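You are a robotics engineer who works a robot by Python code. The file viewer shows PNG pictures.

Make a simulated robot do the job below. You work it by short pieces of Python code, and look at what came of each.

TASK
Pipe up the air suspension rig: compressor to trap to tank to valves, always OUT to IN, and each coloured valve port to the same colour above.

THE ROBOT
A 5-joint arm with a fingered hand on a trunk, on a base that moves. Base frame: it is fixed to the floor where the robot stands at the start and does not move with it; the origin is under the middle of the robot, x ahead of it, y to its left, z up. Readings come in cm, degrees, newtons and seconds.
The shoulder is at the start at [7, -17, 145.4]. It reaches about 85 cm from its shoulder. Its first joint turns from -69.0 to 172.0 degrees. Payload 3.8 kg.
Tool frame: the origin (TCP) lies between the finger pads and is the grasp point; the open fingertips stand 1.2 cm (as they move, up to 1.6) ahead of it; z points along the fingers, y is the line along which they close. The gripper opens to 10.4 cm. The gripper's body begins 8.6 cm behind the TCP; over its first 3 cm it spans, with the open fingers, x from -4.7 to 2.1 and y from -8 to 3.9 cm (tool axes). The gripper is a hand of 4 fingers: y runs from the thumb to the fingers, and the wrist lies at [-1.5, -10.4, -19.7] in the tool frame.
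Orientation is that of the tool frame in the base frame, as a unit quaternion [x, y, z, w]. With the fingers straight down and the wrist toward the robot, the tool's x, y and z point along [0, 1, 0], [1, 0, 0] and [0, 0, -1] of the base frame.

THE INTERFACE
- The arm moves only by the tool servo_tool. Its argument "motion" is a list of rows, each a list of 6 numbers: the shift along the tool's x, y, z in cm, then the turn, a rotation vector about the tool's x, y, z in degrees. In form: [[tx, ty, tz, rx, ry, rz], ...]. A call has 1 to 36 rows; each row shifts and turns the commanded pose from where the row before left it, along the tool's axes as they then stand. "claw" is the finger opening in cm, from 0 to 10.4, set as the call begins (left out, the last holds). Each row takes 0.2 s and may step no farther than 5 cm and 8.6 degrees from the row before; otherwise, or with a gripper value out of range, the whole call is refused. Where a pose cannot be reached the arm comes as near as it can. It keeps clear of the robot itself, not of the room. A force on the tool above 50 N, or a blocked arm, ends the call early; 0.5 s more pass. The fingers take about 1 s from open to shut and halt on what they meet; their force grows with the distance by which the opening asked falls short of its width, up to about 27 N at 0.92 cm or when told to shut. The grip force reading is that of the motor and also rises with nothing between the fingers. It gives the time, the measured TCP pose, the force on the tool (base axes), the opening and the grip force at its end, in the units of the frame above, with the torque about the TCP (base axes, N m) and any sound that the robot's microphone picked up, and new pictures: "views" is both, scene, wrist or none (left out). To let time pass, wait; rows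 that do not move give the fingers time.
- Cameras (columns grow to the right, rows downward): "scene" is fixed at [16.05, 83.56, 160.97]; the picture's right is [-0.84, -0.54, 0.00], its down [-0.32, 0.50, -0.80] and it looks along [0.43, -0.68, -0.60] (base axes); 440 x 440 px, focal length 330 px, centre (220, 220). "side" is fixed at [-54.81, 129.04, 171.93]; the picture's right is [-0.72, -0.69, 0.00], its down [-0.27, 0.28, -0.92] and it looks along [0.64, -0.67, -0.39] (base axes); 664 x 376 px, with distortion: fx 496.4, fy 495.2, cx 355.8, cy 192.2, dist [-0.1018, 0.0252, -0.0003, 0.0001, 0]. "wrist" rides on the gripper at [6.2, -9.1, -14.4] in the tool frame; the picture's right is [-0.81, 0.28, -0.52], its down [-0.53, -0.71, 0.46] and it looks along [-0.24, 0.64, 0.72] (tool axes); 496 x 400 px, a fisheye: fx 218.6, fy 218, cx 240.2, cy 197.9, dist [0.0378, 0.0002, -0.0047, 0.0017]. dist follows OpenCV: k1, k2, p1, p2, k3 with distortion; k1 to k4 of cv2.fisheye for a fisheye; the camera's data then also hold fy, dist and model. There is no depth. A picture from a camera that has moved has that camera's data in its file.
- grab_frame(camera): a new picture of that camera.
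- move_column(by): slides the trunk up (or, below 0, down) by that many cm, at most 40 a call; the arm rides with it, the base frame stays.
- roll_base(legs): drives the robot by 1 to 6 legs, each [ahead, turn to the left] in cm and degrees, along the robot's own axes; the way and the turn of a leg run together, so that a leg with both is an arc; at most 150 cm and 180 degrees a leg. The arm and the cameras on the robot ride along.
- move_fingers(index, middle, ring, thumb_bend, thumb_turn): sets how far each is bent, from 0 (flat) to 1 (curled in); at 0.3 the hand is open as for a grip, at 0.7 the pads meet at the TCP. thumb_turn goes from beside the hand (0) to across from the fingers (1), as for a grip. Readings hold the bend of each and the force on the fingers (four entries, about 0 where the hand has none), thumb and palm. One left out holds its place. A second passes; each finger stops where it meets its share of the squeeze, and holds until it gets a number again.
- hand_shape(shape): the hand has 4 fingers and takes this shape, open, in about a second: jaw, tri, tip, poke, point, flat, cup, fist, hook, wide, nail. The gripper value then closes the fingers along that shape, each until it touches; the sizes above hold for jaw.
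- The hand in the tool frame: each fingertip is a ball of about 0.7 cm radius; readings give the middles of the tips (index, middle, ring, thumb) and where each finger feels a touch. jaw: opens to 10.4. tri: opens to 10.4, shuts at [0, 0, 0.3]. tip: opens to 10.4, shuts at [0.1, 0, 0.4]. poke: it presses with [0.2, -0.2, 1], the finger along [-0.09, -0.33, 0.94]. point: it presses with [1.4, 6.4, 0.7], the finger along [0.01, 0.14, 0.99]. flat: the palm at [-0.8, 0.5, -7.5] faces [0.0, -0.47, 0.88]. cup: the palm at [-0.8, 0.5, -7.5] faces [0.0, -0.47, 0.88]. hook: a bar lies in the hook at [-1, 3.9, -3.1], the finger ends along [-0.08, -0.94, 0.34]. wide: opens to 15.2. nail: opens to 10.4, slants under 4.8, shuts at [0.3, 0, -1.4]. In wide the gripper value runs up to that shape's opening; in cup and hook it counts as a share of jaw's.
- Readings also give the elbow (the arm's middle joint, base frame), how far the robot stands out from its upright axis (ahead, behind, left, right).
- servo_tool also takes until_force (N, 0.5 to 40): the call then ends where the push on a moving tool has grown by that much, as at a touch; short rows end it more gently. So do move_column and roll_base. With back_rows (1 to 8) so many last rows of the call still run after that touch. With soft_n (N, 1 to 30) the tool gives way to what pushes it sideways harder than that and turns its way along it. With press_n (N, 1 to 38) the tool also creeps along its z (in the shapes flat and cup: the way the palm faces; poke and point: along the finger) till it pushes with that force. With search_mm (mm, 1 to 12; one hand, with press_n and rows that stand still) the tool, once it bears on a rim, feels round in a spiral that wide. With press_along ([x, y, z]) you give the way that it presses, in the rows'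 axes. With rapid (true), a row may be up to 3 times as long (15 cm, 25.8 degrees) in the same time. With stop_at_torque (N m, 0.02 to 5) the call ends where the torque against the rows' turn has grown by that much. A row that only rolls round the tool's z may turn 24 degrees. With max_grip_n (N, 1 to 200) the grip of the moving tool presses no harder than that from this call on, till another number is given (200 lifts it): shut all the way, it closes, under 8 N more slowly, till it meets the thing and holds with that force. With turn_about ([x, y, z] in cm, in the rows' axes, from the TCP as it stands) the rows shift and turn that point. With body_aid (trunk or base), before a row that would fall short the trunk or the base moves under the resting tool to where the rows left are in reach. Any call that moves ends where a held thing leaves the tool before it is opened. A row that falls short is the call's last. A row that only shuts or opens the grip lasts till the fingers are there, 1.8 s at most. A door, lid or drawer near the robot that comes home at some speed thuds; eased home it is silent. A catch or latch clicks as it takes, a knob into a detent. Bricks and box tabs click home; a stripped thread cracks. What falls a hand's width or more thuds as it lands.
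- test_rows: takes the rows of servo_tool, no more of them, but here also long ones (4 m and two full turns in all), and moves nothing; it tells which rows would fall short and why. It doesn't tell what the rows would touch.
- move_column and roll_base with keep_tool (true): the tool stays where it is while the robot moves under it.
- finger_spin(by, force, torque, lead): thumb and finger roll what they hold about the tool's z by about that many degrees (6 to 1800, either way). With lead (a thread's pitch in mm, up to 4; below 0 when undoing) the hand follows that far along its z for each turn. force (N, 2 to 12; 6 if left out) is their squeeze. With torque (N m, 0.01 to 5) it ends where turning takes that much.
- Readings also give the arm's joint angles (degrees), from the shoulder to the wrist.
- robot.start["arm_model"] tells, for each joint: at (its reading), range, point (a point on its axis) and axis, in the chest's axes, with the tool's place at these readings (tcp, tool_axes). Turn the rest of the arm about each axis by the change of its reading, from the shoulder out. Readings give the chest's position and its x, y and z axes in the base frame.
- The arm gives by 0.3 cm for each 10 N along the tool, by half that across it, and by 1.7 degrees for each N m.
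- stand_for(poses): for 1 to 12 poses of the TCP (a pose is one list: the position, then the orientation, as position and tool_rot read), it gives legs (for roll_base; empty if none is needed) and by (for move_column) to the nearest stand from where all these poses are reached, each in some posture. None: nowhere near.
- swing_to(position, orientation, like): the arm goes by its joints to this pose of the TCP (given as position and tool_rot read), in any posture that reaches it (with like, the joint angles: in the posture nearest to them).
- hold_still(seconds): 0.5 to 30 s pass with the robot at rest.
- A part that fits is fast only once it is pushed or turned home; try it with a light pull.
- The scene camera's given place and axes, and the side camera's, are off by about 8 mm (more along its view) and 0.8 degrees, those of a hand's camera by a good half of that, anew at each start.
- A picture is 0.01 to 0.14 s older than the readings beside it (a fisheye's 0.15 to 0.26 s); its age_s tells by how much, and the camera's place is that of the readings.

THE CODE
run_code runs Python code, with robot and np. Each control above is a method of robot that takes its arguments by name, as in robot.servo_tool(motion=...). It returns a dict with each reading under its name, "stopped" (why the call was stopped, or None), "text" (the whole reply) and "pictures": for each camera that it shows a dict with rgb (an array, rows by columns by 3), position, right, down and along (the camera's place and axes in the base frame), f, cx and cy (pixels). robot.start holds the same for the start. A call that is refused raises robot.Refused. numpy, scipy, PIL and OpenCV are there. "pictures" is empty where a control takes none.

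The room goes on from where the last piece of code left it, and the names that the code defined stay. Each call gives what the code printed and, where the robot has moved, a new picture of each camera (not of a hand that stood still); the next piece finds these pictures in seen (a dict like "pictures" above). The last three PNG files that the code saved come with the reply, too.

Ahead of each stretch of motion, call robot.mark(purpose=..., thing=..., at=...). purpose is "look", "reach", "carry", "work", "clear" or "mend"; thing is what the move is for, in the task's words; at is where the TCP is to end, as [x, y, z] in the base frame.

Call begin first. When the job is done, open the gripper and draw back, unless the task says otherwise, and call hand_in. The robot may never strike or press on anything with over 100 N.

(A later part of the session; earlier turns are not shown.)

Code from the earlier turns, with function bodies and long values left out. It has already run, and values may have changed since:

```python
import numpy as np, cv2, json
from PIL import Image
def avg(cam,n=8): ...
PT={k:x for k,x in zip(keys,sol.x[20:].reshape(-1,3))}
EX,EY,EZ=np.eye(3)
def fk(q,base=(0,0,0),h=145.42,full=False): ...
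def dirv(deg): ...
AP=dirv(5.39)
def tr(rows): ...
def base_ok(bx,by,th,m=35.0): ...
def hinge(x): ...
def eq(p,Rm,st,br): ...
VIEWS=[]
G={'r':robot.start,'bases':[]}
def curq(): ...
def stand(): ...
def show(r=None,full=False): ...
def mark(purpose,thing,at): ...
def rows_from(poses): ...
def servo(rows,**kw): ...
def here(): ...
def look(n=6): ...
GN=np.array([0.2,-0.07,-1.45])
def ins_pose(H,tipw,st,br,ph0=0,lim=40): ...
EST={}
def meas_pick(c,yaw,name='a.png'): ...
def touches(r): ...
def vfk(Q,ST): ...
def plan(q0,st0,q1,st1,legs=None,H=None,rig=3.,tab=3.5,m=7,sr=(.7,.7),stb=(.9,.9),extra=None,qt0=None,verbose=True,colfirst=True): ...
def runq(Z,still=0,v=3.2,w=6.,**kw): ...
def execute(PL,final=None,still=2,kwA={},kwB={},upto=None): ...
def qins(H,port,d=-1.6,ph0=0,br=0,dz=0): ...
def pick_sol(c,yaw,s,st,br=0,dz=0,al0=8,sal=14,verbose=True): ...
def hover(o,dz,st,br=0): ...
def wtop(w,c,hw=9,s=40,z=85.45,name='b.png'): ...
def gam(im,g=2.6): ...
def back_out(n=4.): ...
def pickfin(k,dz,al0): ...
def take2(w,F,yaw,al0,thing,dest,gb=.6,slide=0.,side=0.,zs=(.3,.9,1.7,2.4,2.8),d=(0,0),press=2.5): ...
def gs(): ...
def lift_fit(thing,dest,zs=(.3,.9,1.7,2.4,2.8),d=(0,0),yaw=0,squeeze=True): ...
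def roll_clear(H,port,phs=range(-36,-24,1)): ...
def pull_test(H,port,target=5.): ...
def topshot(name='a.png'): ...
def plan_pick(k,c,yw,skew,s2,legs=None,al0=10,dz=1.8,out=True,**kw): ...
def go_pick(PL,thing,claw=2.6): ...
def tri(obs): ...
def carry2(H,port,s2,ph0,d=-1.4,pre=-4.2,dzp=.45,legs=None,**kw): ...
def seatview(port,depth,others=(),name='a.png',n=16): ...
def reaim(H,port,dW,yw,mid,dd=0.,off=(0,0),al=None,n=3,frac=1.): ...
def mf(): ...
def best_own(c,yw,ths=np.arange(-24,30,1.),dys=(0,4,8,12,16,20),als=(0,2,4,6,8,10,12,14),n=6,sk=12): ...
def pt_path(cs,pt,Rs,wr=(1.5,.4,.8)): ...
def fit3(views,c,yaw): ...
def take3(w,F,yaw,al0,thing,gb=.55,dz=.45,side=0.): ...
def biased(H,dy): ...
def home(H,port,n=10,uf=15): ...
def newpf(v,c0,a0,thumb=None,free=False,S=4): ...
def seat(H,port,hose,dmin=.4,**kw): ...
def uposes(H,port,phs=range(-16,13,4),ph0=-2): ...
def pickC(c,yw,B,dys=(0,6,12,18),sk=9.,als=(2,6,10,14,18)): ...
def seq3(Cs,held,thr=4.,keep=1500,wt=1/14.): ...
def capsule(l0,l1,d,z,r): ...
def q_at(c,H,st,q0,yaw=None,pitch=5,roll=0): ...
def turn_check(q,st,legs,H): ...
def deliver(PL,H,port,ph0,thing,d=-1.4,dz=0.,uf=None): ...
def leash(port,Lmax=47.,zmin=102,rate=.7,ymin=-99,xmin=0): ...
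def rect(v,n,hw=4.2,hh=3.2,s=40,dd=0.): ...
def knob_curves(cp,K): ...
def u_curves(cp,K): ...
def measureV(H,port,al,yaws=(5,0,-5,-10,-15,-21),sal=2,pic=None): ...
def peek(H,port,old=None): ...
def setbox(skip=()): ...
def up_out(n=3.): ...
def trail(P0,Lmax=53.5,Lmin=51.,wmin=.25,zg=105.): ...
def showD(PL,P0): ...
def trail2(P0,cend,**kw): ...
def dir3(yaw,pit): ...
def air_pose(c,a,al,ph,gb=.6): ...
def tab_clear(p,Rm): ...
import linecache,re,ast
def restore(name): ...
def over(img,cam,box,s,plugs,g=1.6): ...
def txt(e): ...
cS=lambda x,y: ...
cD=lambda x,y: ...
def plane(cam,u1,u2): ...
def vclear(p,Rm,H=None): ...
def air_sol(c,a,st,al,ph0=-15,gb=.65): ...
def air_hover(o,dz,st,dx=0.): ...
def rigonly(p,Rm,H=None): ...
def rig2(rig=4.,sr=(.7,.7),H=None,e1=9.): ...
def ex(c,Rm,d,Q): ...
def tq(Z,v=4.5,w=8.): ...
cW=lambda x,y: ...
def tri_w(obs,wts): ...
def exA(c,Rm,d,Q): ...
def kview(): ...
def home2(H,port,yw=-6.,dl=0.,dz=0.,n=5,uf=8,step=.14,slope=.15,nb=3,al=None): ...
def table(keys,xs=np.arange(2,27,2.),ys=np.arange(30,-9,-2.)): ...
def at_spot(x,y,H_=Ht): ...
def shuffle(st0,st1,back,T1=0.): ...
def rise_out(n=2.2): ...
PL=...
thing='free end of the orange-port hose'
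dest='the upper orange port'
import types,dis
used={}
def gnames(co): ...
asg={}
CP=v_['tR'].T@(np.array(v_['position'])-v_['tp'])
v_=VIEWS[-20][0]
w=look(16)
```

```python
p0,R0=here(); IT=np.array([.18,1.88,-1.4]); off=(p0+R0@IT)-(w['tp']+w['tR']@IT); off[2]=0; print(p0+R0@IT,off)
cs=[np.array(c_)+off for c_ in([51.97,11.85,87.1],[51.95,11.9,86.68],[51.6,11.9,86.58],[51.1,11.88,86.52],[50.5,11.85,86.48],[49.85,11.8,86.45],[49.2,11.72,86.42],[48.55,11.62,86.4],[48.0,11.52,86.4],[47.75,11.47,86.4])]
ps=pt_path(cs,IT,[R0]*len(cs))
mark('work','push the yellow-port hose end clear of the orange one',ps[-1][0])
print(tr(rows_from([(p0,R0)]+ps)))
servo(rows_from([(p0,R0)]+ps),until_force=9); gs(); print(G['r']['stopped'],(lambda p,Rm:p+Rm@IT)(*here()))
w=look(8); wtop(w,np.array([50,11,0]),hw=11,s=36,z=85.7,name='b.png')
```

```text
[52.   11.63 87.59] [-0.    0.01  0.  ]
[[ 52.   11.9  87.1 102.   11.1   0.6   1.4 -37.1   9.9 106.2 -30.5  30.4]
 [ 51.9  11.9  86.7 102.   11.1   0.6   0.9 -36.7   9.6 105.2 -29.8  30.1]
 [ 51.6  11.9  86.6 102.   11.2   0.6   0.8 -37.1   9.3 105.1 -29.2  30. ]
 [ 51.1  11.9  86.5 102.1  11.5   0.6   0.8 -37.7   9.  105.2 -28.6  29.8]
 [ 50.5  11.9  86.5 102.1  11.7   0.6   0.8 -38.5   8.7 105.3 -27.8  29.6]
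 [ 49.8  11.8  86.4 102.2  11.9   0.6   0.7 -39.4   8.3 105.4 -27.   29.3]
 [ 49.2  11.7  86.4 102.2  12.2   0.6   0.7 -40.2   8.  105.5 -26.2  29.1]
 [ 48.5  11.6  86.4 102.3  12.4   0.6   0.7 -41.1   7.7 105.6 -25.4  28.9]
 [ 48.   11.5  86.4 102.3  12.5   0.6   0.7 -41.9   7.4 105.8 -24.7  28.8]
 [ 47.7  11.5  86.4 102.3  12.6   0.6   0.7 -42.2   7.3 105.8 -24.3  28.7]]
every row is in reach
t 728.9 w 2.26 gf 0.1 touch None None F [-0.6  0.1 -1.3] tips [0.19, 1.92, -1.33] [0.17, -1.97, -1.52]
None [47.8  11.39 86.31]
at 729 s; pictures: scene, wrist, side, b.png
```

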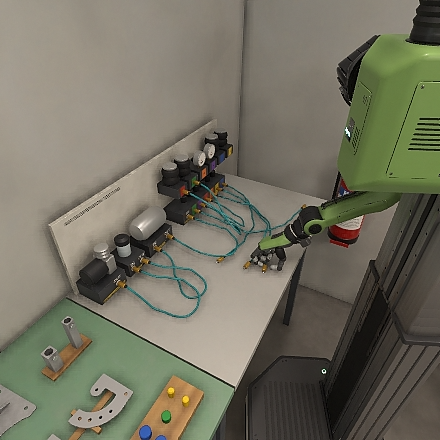

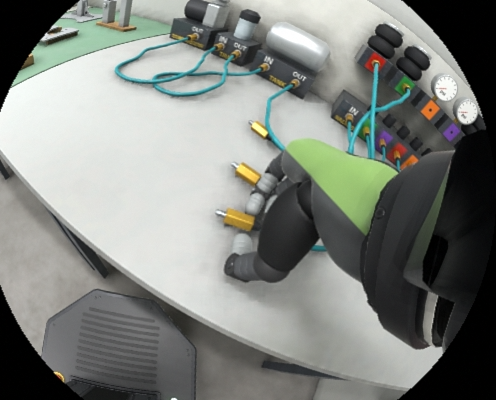

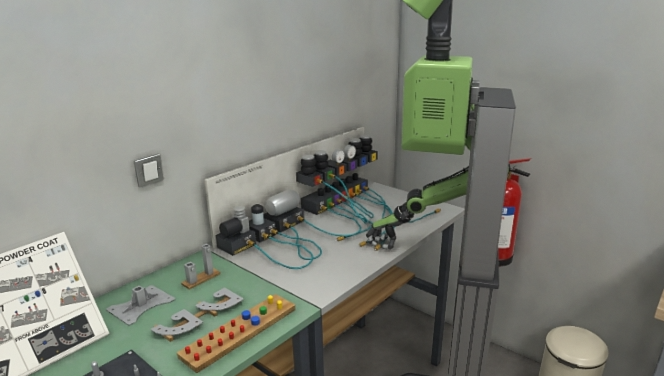

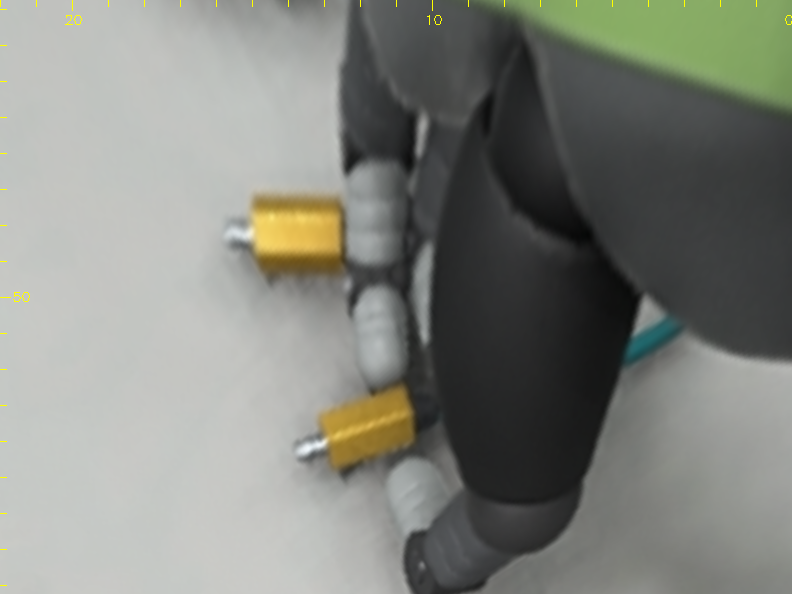

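```python
st=stand(); cA=np.array([51.75,13.75,85.71]); EST['6L']=(cA,102); o=pick_sol(cA,102,1,st,al0=10); qh=hover(o,1.7,st)
p0,R0=here(); c0=p0+R0@GN; ph_,Rh_=fk(qh,st[:3],st[3]); c1=ph_+Rh_@GN
cs=[c0+(c1-c0)*[u,u,0]+EZ*z for u,z in((.02,.6),(.08,1.3),(.3,1.7),(.6,1.75),(.88,1.5))]
ps=pt_path(cs,GN,[R0]*3+[Rh_]*2)+[(ph_,Rh_)]
mark('reach',thing,o['p']); servo(rows_from([(p0,R0)]+ps)+[[0]*6]*2,claw=2.0); show()
w,F=meas_pick(cA,90); wtop(w,F['c']-[2,0,0],hw=9,s=40,z=85.7)
```

```text
al 10.7 s*ph -0.5 dyaw 0.0 cost 0.0 [-32.   8. 102. -31.  28.]
[[ 46.   11.   86.9 102.6  12.3   0.5   1.2 -42.4   7.7 107.1 -25.6  28.7]
 [ 46.4  11.2  87.6 102.6  12.2   0.5   1.9 -42.5   8.  108.8 -27.2  29. ]
 [ 47.7  11.6  88.  102.5  11.9   0.5   2.3 -40.7   8.4 109.4 -29.7  29.1]
 [ 49.5  12.3  88.1 102.3  11.4   0.5   2.3 -37.9   8.6 108.8 -32.2  29.2]
 [ 51.2  12.9  87.8 102.1  10.9   0.5   2.1 -34.9   8.6 107.4 -33.9  28.9]]
t 730.6 stop None p [51.77 13.36 86.06] F [-0.5, 0.7, 0.2] T [-0.03, 0.0, -0.02] w 1.94 gf 0.0 q [-33.5   8.4 105.9 -33.6  28.6] st [ 17.24  15.93  29.88 146.01] fkerr [-0.16  0.    0.08] [ 0.15 -0.08  0.02]
   > mean force: [0.25, 0.18, -0.08]
   > joints allow a turn about the tool's z of: [0.0, 0.0]
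plug [51.81 13.78 85.71] moved [0.06 0.03 0.  ] yaw 92.5 inl 0.59
at 731 s; pictures: scene, wrist, side, a.png, b.png
```

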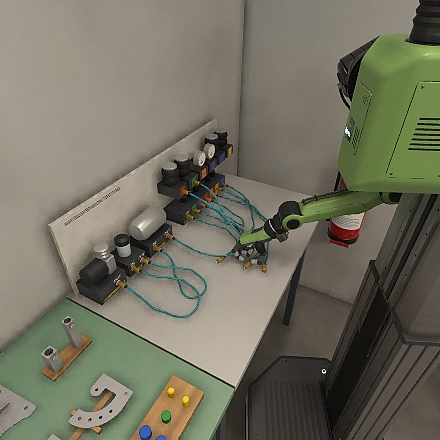

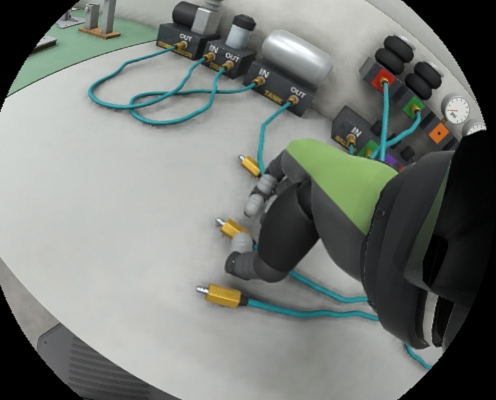

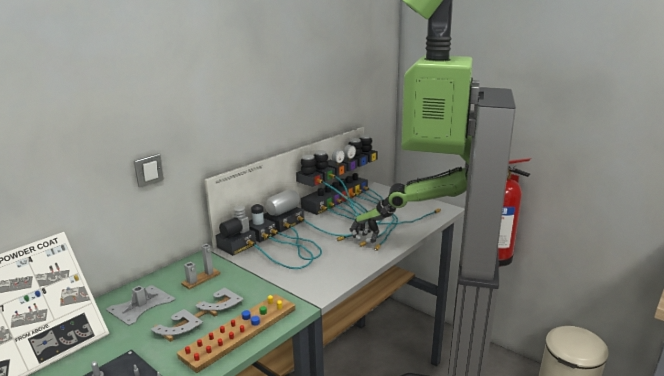

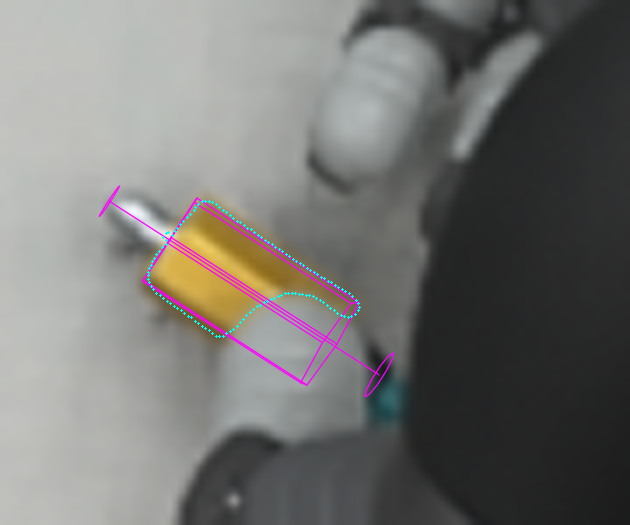

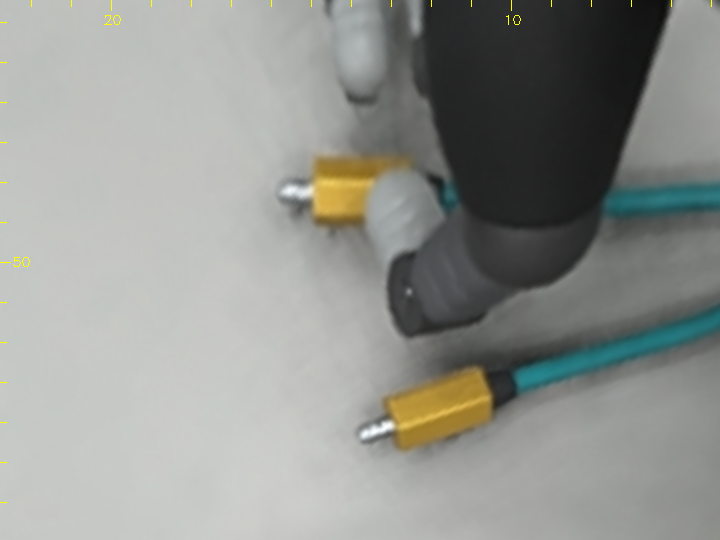

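```python
F2=dict(F,c=F['c']+[.1,0,0])
o=take2(w,F2,F['yaw']+9.5,10,thing,dest,gb=.68)
t=touches(G['r'])
if t[0] and t[3] and G['r']['grip_width']>.5:
    w,H,al=lift_fit(thing,dest,yaw=0,d=(0,-.5),squeeze=False)
    print({k:np.round(H[k],2) for k in('c','a','tip','al','yaw')})
```

```text
al 10.6 s*ph -0.5 dyaw 0.0 cost 0.0 [-32.   8. 102. -31.  28.]
down [0.2, -0.2, 2.5] [None, None, None, [-0.18, -1.88, -0.72]] [52.07 13.04 85.74]
t 733.3 w 1.12 gf 9.9 touch [0.43, 0.55, -1.4] [0.21, -0.82, -1.54] F [-0.  -0.3  2.3] tips [0.27, 1.11, -1.39] [0.3, -1.36, -1.59]
t 734.9 w 0.75 gf 11.6 touch [0.4, 0.56, -1.37] [0.3, -0.67, -1.61] F [-0.4 -0.1 -0.3] tips [0.48, 1.02, -1.25] [0.28, -1.26, -1.6]
photo al 11.9 yaw 4.5 roll 34 x [ 0.64  0.02 -0.06] sd [1.1 0.9] tip [ 3.    0.13 -0.98] noise 35 [(11, 704), (11, 109), (12, 107)]
al0 10.6 mid [ 0.32 -0.1  -1.48]
{'c': array([ 0.96, -0.04, -1.41]), 'a': array([0.98, 0.08, 0.21]), 'tip': array([ 3.  ,  0.13, -0.98]), 'al': np.float64(11.92), 'yaw': np.float64(4.47)}
at 735 s; pictures: scene, wrist, side, a.png
```

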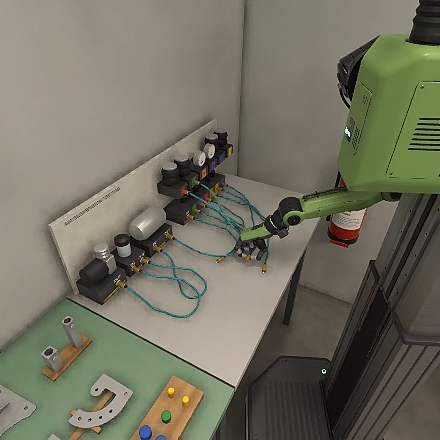

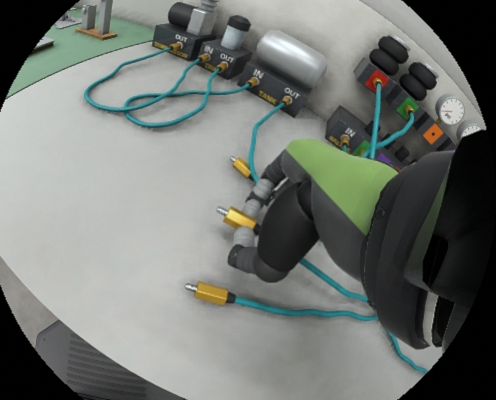

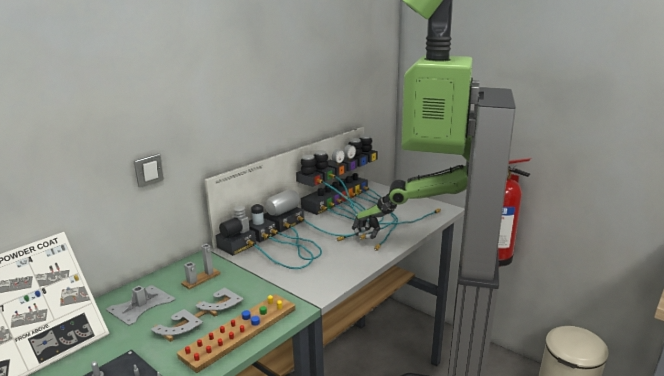

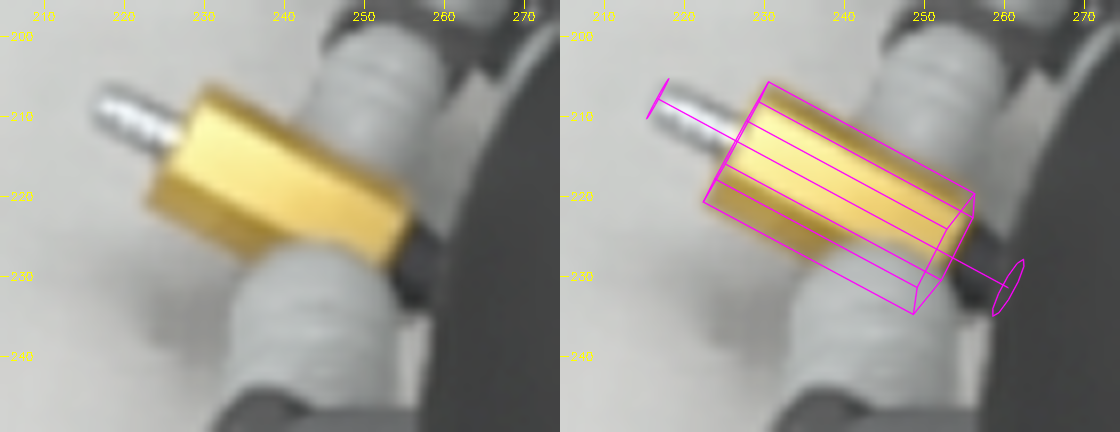

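```python
st=stand(); setbox(); Hc_=biased(H,-6)
qf=qins(Hc_,'Uorange',-4.2,3,dz=.45)(st); print(qf.round())
qv=q_at(np.array([57,-4,106.]),H,st,np.array([-22,45,120,-100,110.]),yaw=25,pitch=0); turn_check(qv,st,[[0,.1]],H)
ls=leash('Vorange',zmin=106,rate=.88,Lmax=47)
PA=plan(curq(),st,qv,st,None,H,rig=3.5,tab=5,verbose=2,sr=(.5,.7),stb=(.8,.8),m=6,extra=ls)
p,Rm=vfk(PA['B'],st); a_=Rm@H['a']; print(np.round(np.c_[p+Rm@GN,np.linalg.norm(p+Rm@GN-PT['Vorange'],axis=1),np.degrees(np.arctan2(a_[:,1],a_[:,0])),np.degrees(np.arcsin(a_[:,2])),PA['B']],1))
```

```text
roll 1.2
[  2.  37.  91. -99. 117.]
[ -33.   43.  139. -109.  115.]
[[ 57.   -4.  105.9   5.8  20.2  25.8  -6.7]
 [ 57.   -4.  105.9   5.8  20.2  25.8  -6.7]
 [ 57.   -4.  105.9   5.8  20.2  25.8  -6.7]
 [ 57.1  -3.9 105.9   5.7  20.2  25.9  -6.7]
 [ 57.1  -3.9 105.9   5.7  20.2  25.9  -6.7]
 [ 57.1  -3.9 105.9   5.7  20.2  25.9  -6.7]]
cost 53 legs None qt None
[[  53.6   12.9   91.2    3.6    5.5   95.6   -0.9  -33.6   11.6  113.8  -41.8   33.3]
 [  56.    12.5   96.6    3.7   10.8   89.5    0.4  -32.2   16.7  123.6  -54.7   43.7]
 [  57.4   10.3  100.8    3.5   15.    78.     1.   -31.1   23.9  131.4  -68.6   60.5]
 [  58.     6.   103.3    3.4   17.4   60.5   -1.4  -30.8   32.   136.1  -83.9   81.2]
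 [  57.6   -0.5  104.7    4.4   18.9   37.9   -6.1  -32.    39.8  137.9 -100.2  103.6]]
[[  52.1   12.6   88.4   41.4   97.2   -1.4  -34.3    9.9  108.3  -35.7   30.1]
 [  53.6   12.9   91.2   40.6   95.6   -0.9  -33.6   11.6  113.8  -41.8   33.3]
 [  54.9   13.    94.    40.    93.4   -0.3  -32.9   13.8  118.9  -48.1   37.4]
 [  56.    12.5   96.6   39.4   89.5    0.4  -32.2   16.7  123.6  -54.7   43.7]
 [  56.8   11.6   98.8   38.8   84.4    1.   -31.6   20.1  127.8  -61.5   51.5]
 [  57.4   10.3  100.8   38.2   78.     1.   -31.1   23.9  131.4  -68.6   60.5]
 [  57.8    8.4  102.2   37.3   70.     0.2  -30.8   27.9  134.1  -76.1   70.5]
 [  58.     6.   103.3   36.2   60.5   -1.4  -30.8   32.   136.1  -83.9   81.2]
 [  58.     2.9  103.9   35.    49.6   -4.   -31.2   36.   137.2  -92.    92.3]
 [  57.6   -0.5  104.7   34.2   37.9   -6.1  -32.    39.8  137.9 -100.2  103.6]
 [  57.    -4.   105.9   34.2   25.8   -6.7  -33.2   43.4  138.8 -108.6  115. ]]
at 735 s; pictures: none, as the robot has not moved
```

```python
qv=q_at(np.array([61,-9,104.5]),H,st,np.array([-22,45,120,-100,110.]),yaw=18,pitch=0); turn_check(qv,st,[[0,.1]],H)
PA=plan(curq(),st,qv,st,None,H,rig=3.5,tab=5,verbose=2,sr=(.5,.7),stb=(.8,.8),m=6,extra=lambda c,Rm,d,Q:np.r_[leash('Vorange',zmin=102,rate=.88,Lmax=47)(c,Rm,d,Q) if 0 else ls2(c,Rm,d,Q),hinge(c[:,0]-55.5-hinge(-1-c[:,1])*.7)*1.5,hinge(Q[:,2]-136)*.6]) if (ls2:=leash('Vorange',zmin=102,rate=.88,Lmax=47)) else None
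p,Rm=vfk(PA['B'],st); cr,ct=vclear(p,Rm,H); print(cr.min(1).round(1),PA['B'].max(0).round())
if cr[2:].min()>2.5 and PA['B'][:,2].max()<140:
    mark('carry',thing+' to '+dest,p[-1]); runq(PA['B'],still=1); gs(); show()
    sc=avg('scene',24); sd=avg('side',24); w=look(16)
    Image.fromarray(cv2.resize(gam(sc['rgb'][170:280,195:305],1.2),None,fx=9,fy=9,interpolation=cv2.INTER_CUBIC)).save('b.png')
    Image.fromarray(cv2.resize(gam(sd['rgb'][170:255,325:425],1.2),None,fx=10,fy=10,interpolation=cv2.INTER_CUBIC)).save('c.png')
    Image.fromarray(cv2.resize(gam(w['rgb'][100:330,110:330],1.1),None,fx=4.5,fy=4.5,interpolation=cv2.INTER_CUBIC)).save('a.png')
```

```text
[ -33.   49.  129. -105.  128.]
[[ 61.   -9.  104.5   4.   18.5  14.9  -1.6]
 [ 61.   -9.  104.5   4.   18.5  14.9  -1.6]
 [ 61.   -9.  104.5   4.   18.5  14.9  -1.6]
 [ 61.   -8.9 104.5   4.   18.5  15.   -1.6]
 [ 61.   -8.9 104.5   4.   18.5  15.   -1.6]
 [ 61.   -8.9 104.5   4.   18.5  15.   -1.6]]
cost 78 legs None qt None
[[  50.7   12.    90.5    3.3    4.7   87.7    1.7  -36.4   10.8  115.   -45.5   41.8]
 [  49.1    9.4   94.7    4.3    8.7   67.8    1.1  -39.4   15.3  126.8  -65.2   65.8]
 [  49.4    5.1   98.5    3.4   12.5   49.8   -4.5  -40.1   23.5  135.2  -83.4   88. ]
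 [  52.8   -0.3  101.8    3.3   15.9   35.1   -7.8  -37.9   34.6  137.8  -97.2  105.9]
 [  58.3   -5.9  103.9    3.7   18.1   21.3   -4.5  -34.4   44.7  133.3 -103.6  121.2]]
[2.6 3.3 3.8 4.3 3.4 3.4 3.5 3.3 3.2 3.7 4. ] [-33.  49. 138. -36. 128.]
rows 19 clear [21.75  2.64] every row is in reach
t 739.1 w 0.75 gf 12.7 touch [0.45, 0.49, -1.43] [0.31, -0.73, -1.46] F [-0.   0.4 -0.1] tips [0.35, 0.95, -1.3] [0.49, -1.29, -1.59]
t 739.1 stop None p [ 61.25  -9.09 103.38] F [0.4, 0.0, -0.1] T [0.0, -0.01, 0.04] w 0.75 gf 12.7 q [ -32.5   48.7  129.  -105.2  127.1] st [ 17.24  15.94  29.87 146.01] fkerr [-0.06  0.01  0.14] [ 0.14  0.05 -0.01]
   > touch: [[0.45, 0.49, -1.43], -, -, [0.31, -0.73, -1.46]]
   > joints allow a turn about the tool's z of: [0.0, 0.0]
at 739 s; pictures: scene, wrist, side, b.png, c.png, a.png
```

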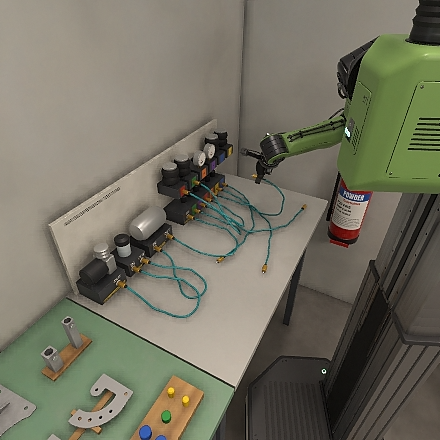

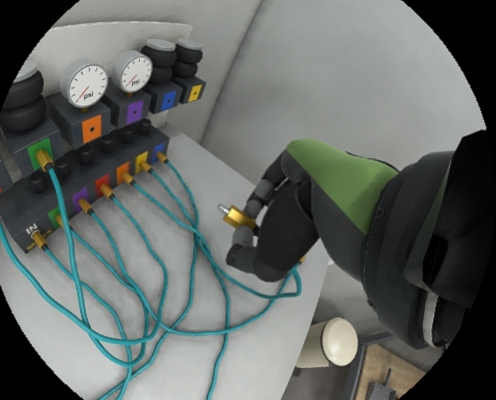

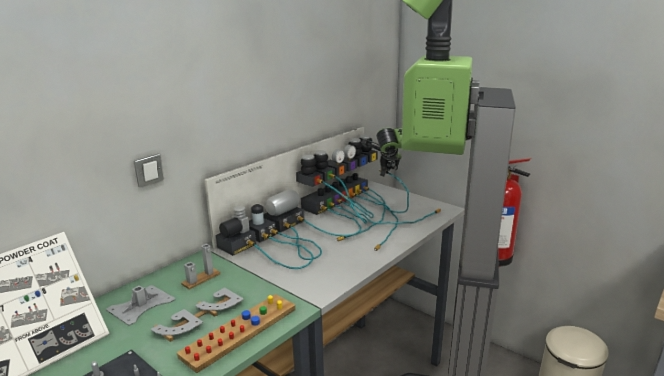

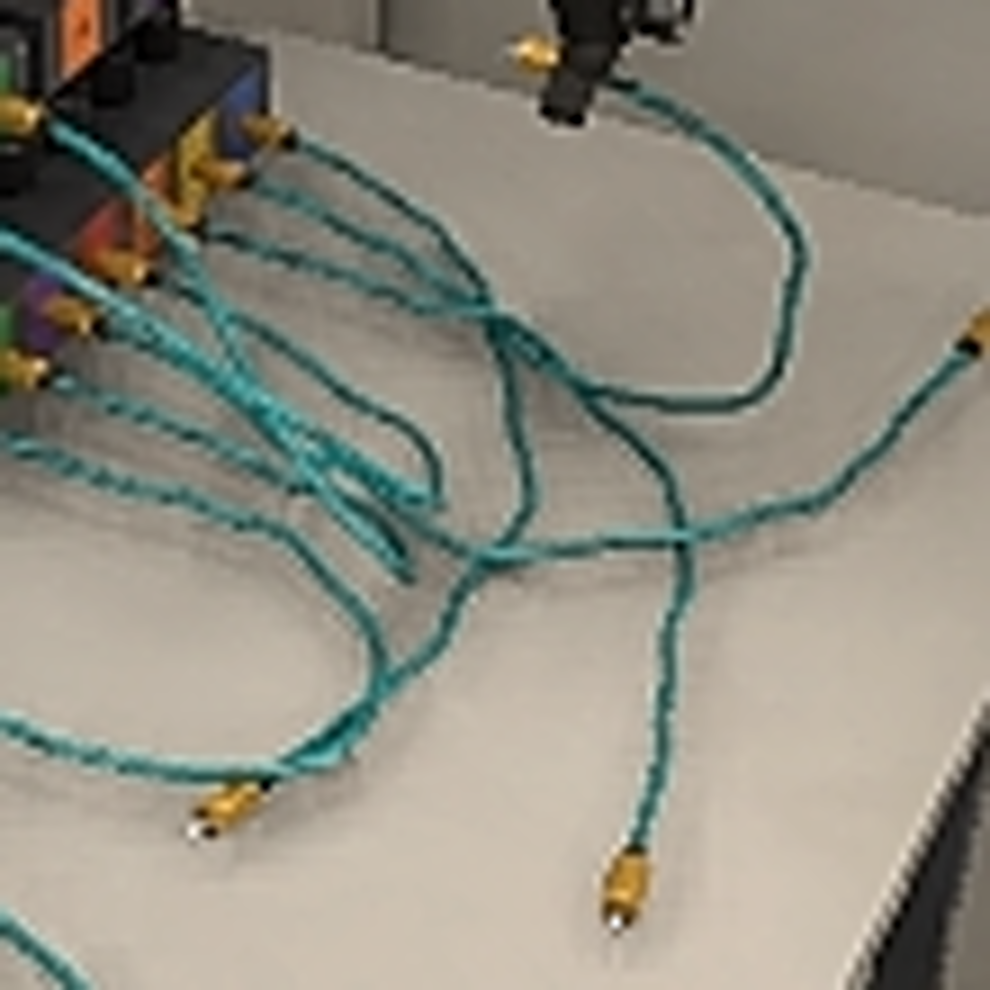

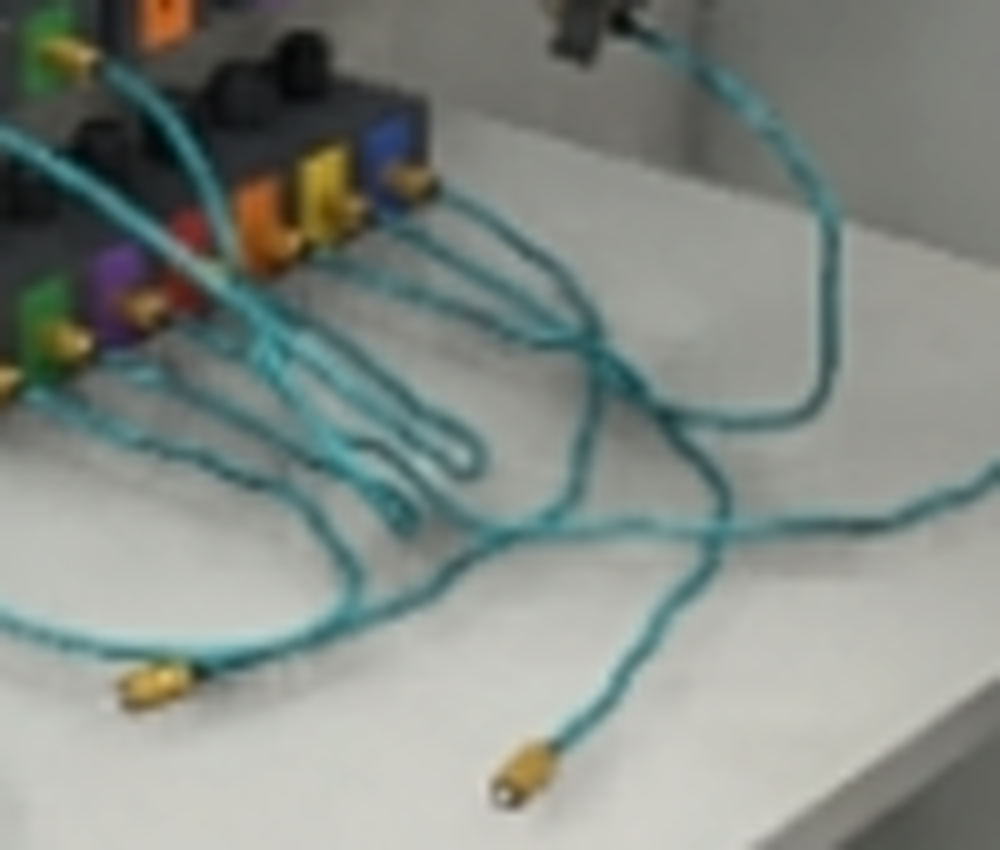

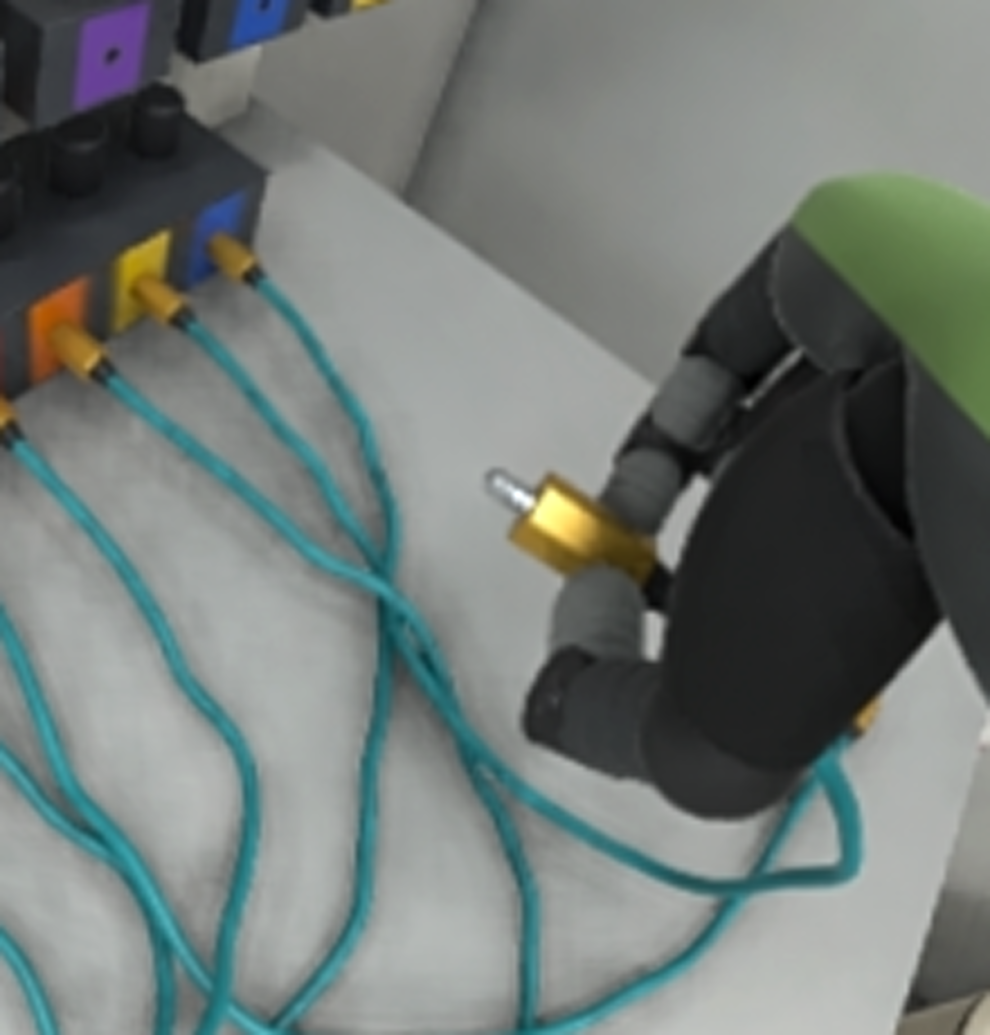

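```python
w=look(60); w739=w
c_=w['rgb'][218:292,184:232]
a_=cv2.resize(gam(c_,1.1),None,fx=13,fy=13,interpolation=cv2.INTER_LANCZOS4)
g_=np.clip((c_[...,1].astype(float)-60)*2.6,0,255).astype(np.uint8); b_=cv2.resize(np.dstack([g_]*3),None,fx=13,fy=13,interpolation=cv2.INTER_LANCZOS4)
Image.fromarray(np.hstack([a_,b_])).save('a.png')
sc=avg('scene',40); sd=avg('side',40)
a_=cv2.resize(gam(sc['rgb'][197:227,240:272],1.1),None,fx=18,fy=18,interpolation=cv2.INTER_LANCZOS4); b_=cv2.resize(gam(sd['rgb'][195:225,374:406],1.1),None,fx=18,fy=18,interpolation=cv2.INTER_LANCZOS4)
Image.fromarray(np.hstack([a_,b_])).save('b.png')
```

```text
at 739 s; pictures: a.png, b.png
```

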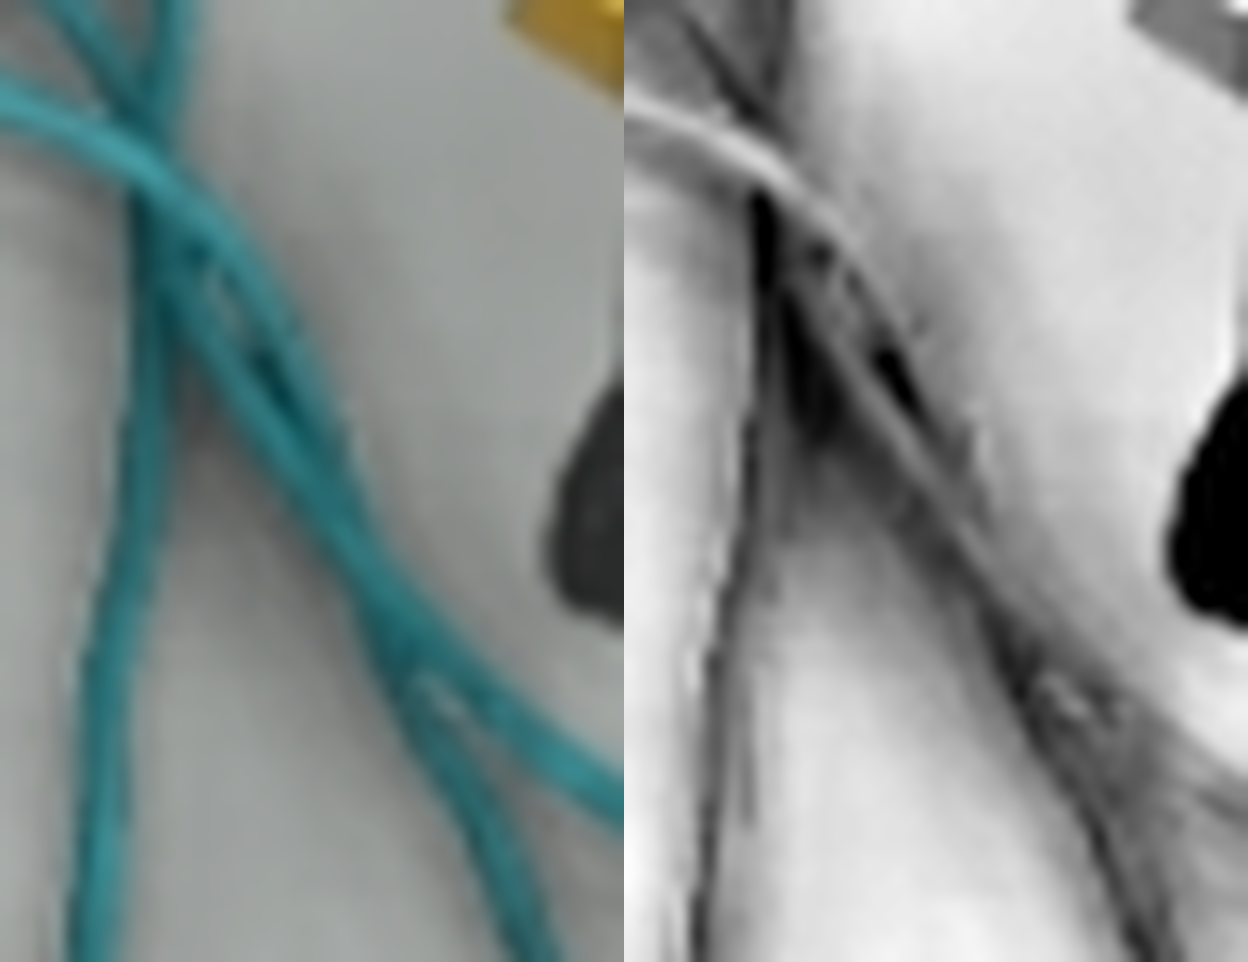

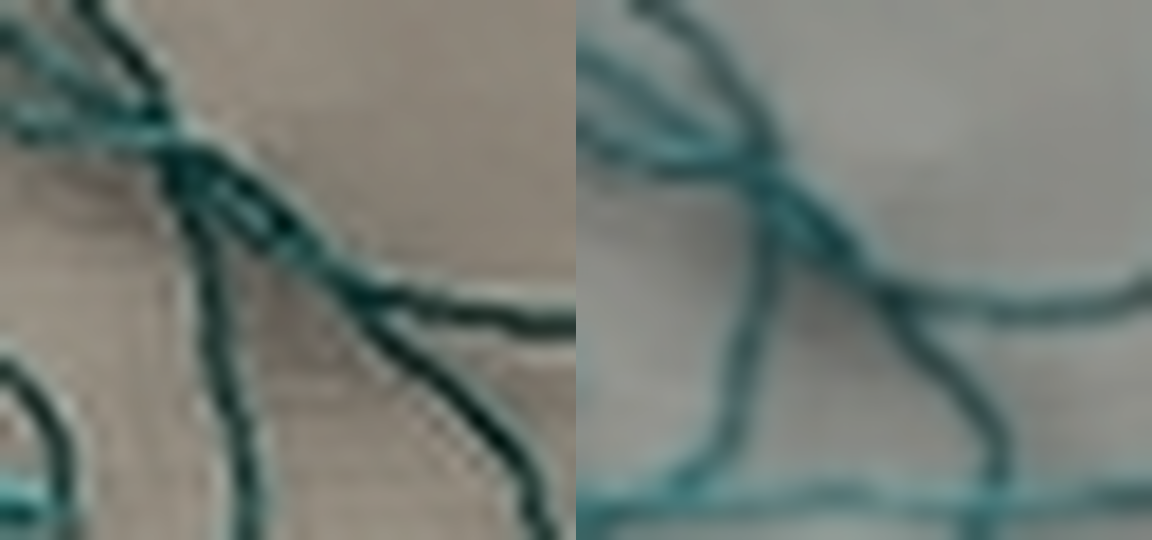

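```python
thing='free end of the yellow-port hose'; dest='the upper yellow port'
st=stand(); setbox()
roll_clear(Hc_,'Uyellow',range(-16,13,4))
for th,h in((st[2],146),(st[2],144),(st[2],142),(26,146),(26,143),(22,146),(22,143),(18,146),(18,143)):
    s2=np.r_[st[:2],th,h]; oo=[ins_pose(Hc_,PT['Uyellow']+d*AP,s2,0,-4) for d in(-1.4,0,1.6)]
    print(round(th),h,[(round(x[2],1),round(eq(x[0],x[1],s2,0)[1][2])) if x else None for x in oo])
for fw in(3,5,8):
    s2=np.r_[st[:2]+fw*dirv(st[2])[:2],st[2],146]; oo=[ins_pose(Hc_,PT['Uyellow']+d*AP,s2,0,-4) for d in(-1.4,0,1.6)]; print('fwd',fw,base_ok(*s2[:3],m=33),[(round(x[2],1),round(eq(x[0],x[1],s2,0)[1][2])) if x else None for x in oo])
```

```text
Uyellow [(-16, 0.7, 13.1), (-12, 0.7, 13.4), (-8, 0.7, 13.6), (-4, 0.7, 13.9), (0, 0.7, 14.1), (4, 0.7, 14.1), (8, 0.7, 14.0), (12, 0.7, 14.0)]
30 146 [(-12.4, 58), (-10.8, 53), (-8.7, 46)]
30 144 [(-14.5, 62), (-12.9, 58), (-10.8, 52)]
30 142 [(-16.6, 66), (-14.9, 62), (-12.8, 57)]
26 146 [(-8.3, 57), (-6.7, 51), (-4.5, 44)]
26 143 [(-11.1, 63), (-9.4, 59), (-7.2, 53)]
22 146 [(-4.1, 55), (-2.4, 49), (-0.1, 41)]
22 143 [(-6.5, 62), (-4.8, 57), (-2.6, 50)]
18 146 [(0.0, 52), (1.9, 45), (4.5, 35)]
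18 143 [(-2.0, 59), (-0.3, 54), (2.1, 46)]
fwd 3 True [(-15.6, 63), (-14.2, 59), (-12.5, 54)]
fwd 5 False [(-17.5, 66), (-16.2, 63), (-14.7, 58)]
fwd 8 False [(-20.0, 70), (-19.0, 67), (-17.6, 63)]
at 739 s; pictures: none, as the robot has not moved
```

```python
PL=carry2(Hc_,'Uyellow',stand(),-11,extra=leash('Vyellow',zmin=103),tab=5,m=5)
deliver(PL,Hc_,'Uyellow',-11,thing+' to '+dest)
w,H,dW=measureV(H,'Uyellow',11,yaws=(8,3,-2,-7,-12),sal=1.5,pic='b.png')
sc=avg('scene',24); sd=avg('side',24)
Image.fromarray(np.hstack([cv2.resize(gam(sc['rgb'][170:240,210:280],1.2),None,fx=9,fy=9,interpolation=cv2.INTER_CUBIC),cv2.resize(gam(sd['rgb'][165:235,345:415],1.2),None,fx=9,fy=9,interpolation=cv2.INTER_CUBIC)])).save('c.png')
```

```text
roll -15.6
cost 50 legs None qt None
[[  63.9  -11.5  104.4    3.9   18.2   18.7   -2.9  -29.5   50.4  122.7 -104.5  126.2]
 [  68.8  -16.5  103.8    7.    17.2   14.    -3.4  -23.7   52.4  109.4 -100.8  124.1]
 [  73.   -21.4  103.2    8.9   16.5    9.9   -3.   -17.7   53.3   95.7  -94.6  121.9]
 [  76.4  -26.   102.2    5.9   15.5    6.8   -1.7  -11.5   53.4   81.5  -86.1  119.7]]
roll -13.9
roll -12.4
B fine: rig [6.3 5.9 5.5 5.1 4.8 4.4 4.  3.6 3.2 2.8 2.4 2.  1.6 1.2] tab [15.7 15.5 15.2 14.9 14.6 14.3 14.  13.6 13.6 13.5 13.4 13.4 13.4 13.4]
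roll -12.4
roll -12.4
rows 14 clear [ 1.89 13.37] every row is in reach
t 742.1 stop None p [ 81.6  -30.25  98.4 ] F [0.3, 0.4, 0.0] T [0.03, -0.01, -0.01] w 0.75 gf 12.0 q [  2.9  50.5  57.8 -70.2 112.2] st [ 17.24  15.94  29.87 146.01] fkerr [0.07 0.01 0.07] [-0.01  0.    0.01]
   > mean force: [0.04, -0.1, -0.34]
   > touch: [[0.57, 0.61, -1.38], -, -, [0.38, -0.73, -1.48]]
   > joints allow a turn about the tool's z of: [20.0, -60.0]
ff [10.6, 0.1, 0.1, 0.0, 10.7, 0.1] tips [[0.47, 1.0, -1.45], [-0.85, -0.19, -6.05], [-2.5, -0.36, -6.66], [0.49, -1.29, -1.59]] bend [0.75, 1.0, 1.0, 0.5, 1.0]
t 742.1 w 0.75 gf 12.0 touch [0.57, 0.61, -1.38] [0.38, -0.73, -1.48] F [-0.1  0.  -0.3] tips [0.47, 1.0, -1.45] [0.49, -1.29, -1.59]
knob fit [0.15 0.07 0.09] sd [0.03 0.02 0.07] rms 0.51 n 37
photo al 9.2 yaw 5.7 roll 33 x [ 0.56  0.01 -0.02] sd [1.3 1.3] tip [ 3.02  0.15 -1.05] noise 18 [(9, 30)]
tip rel [ 0.08 -1.4   0.18] axis left/up [-6.5  4.4] F [-0.1  0.  -0.3]
at 742 s; pictures: scene, wrist, side, b.png, a.png, c.png
```

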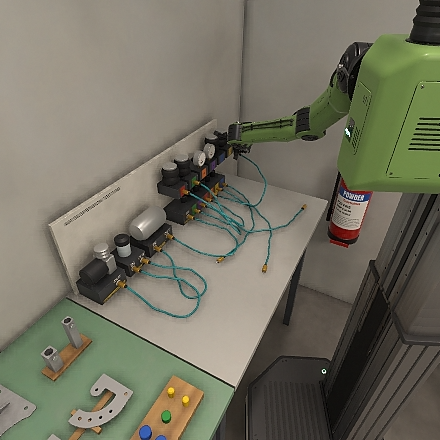

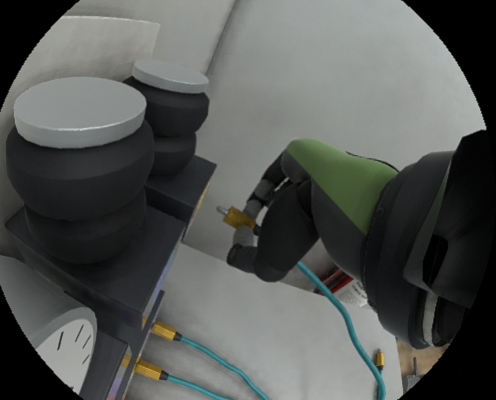

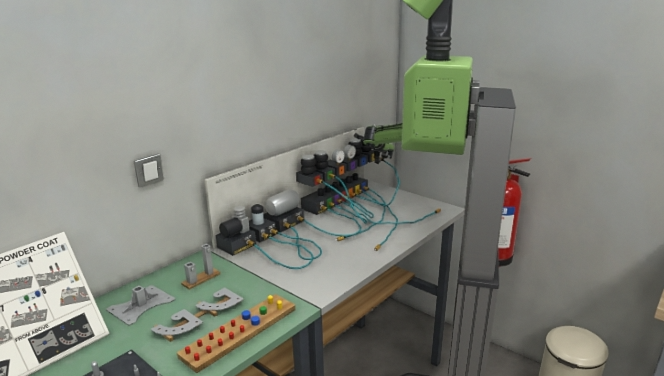

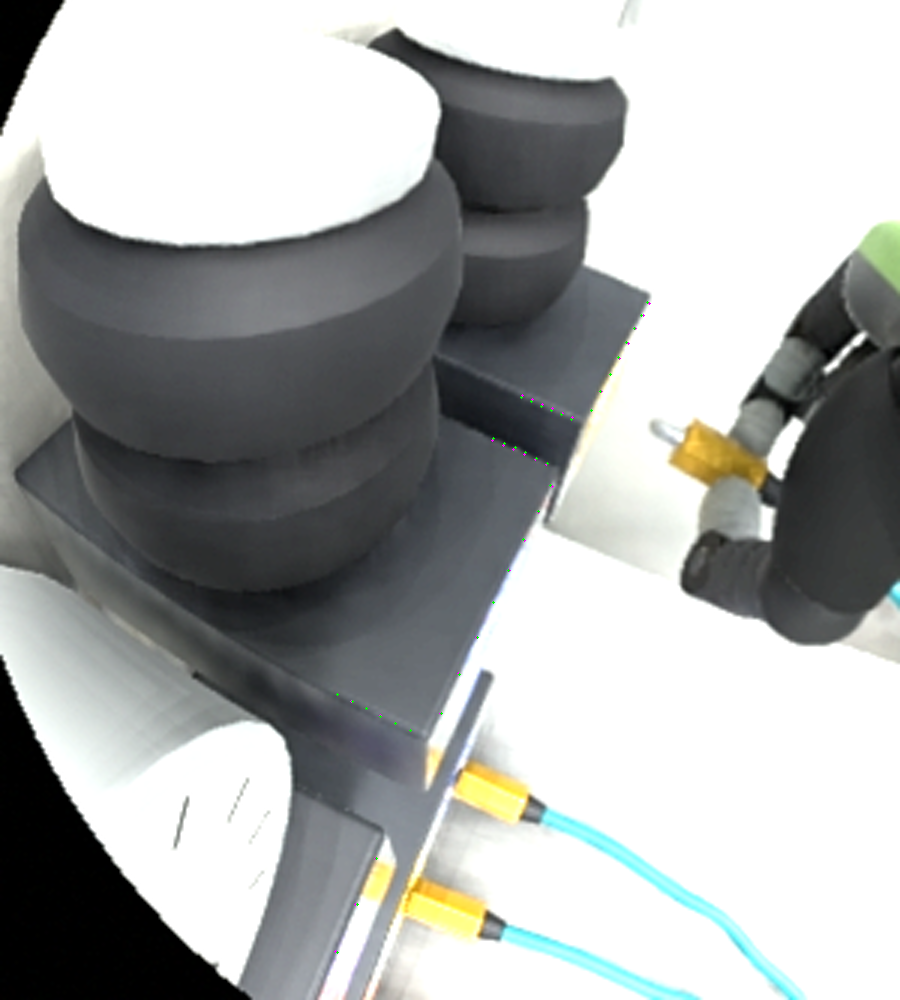

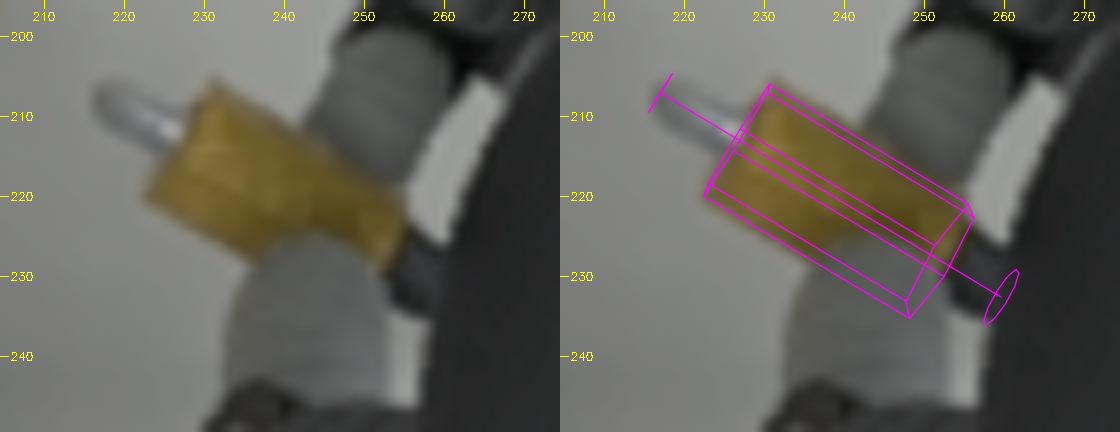

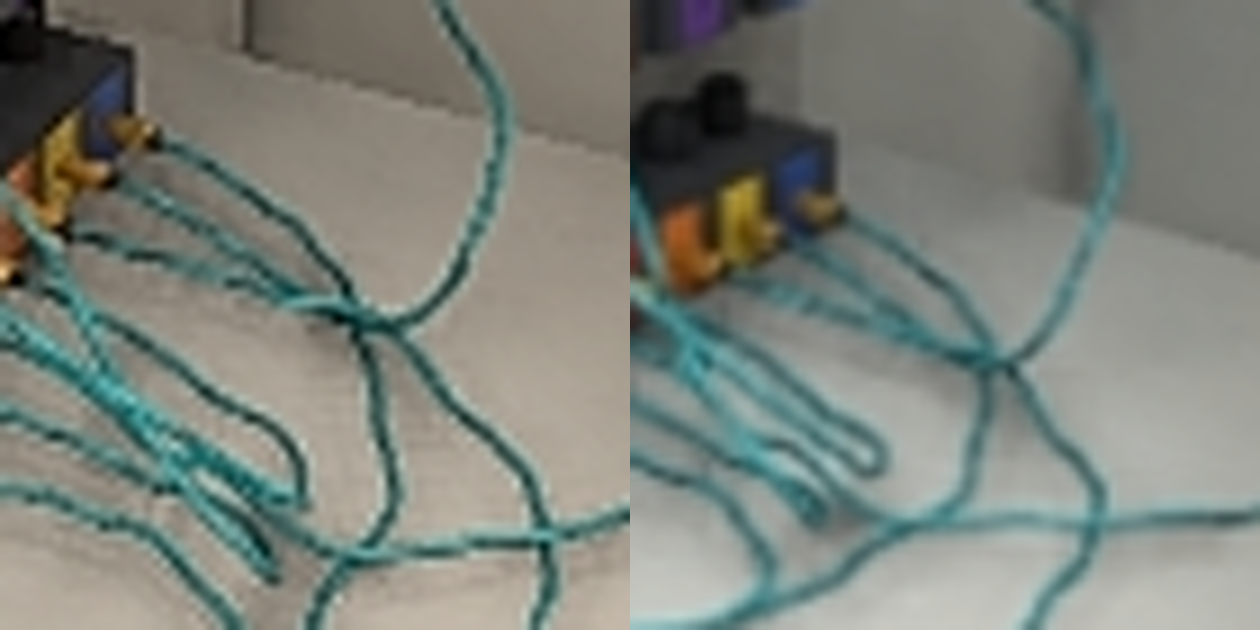

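```python
sc=avg('scene',60); sd=avg('side',60)
a_=cv2.resize(gam(sc['rgb'][190:216,230:264],1.0),None,fx=18,fy=18,interpolation=cv2.INTER_LANCZOS4); b_=cv2.resize(gam(sd['rgb'][190:216,364:398],1.0),None,fx=18,fy=18,interpolation=cv2.INTER_LANCZOS4)
Image.fromarray(np.hstack([a_,b_])).save('b.png')
Image.fromarray(cv2.resize(gam(w['rgb'][300:400,130:400],1.1),None,fx=4,fy=4,interpolation=cv2.INTER_CUBIC)).save('a.png')
```

```text
at 742 s; pictures: b.png, a.png
```

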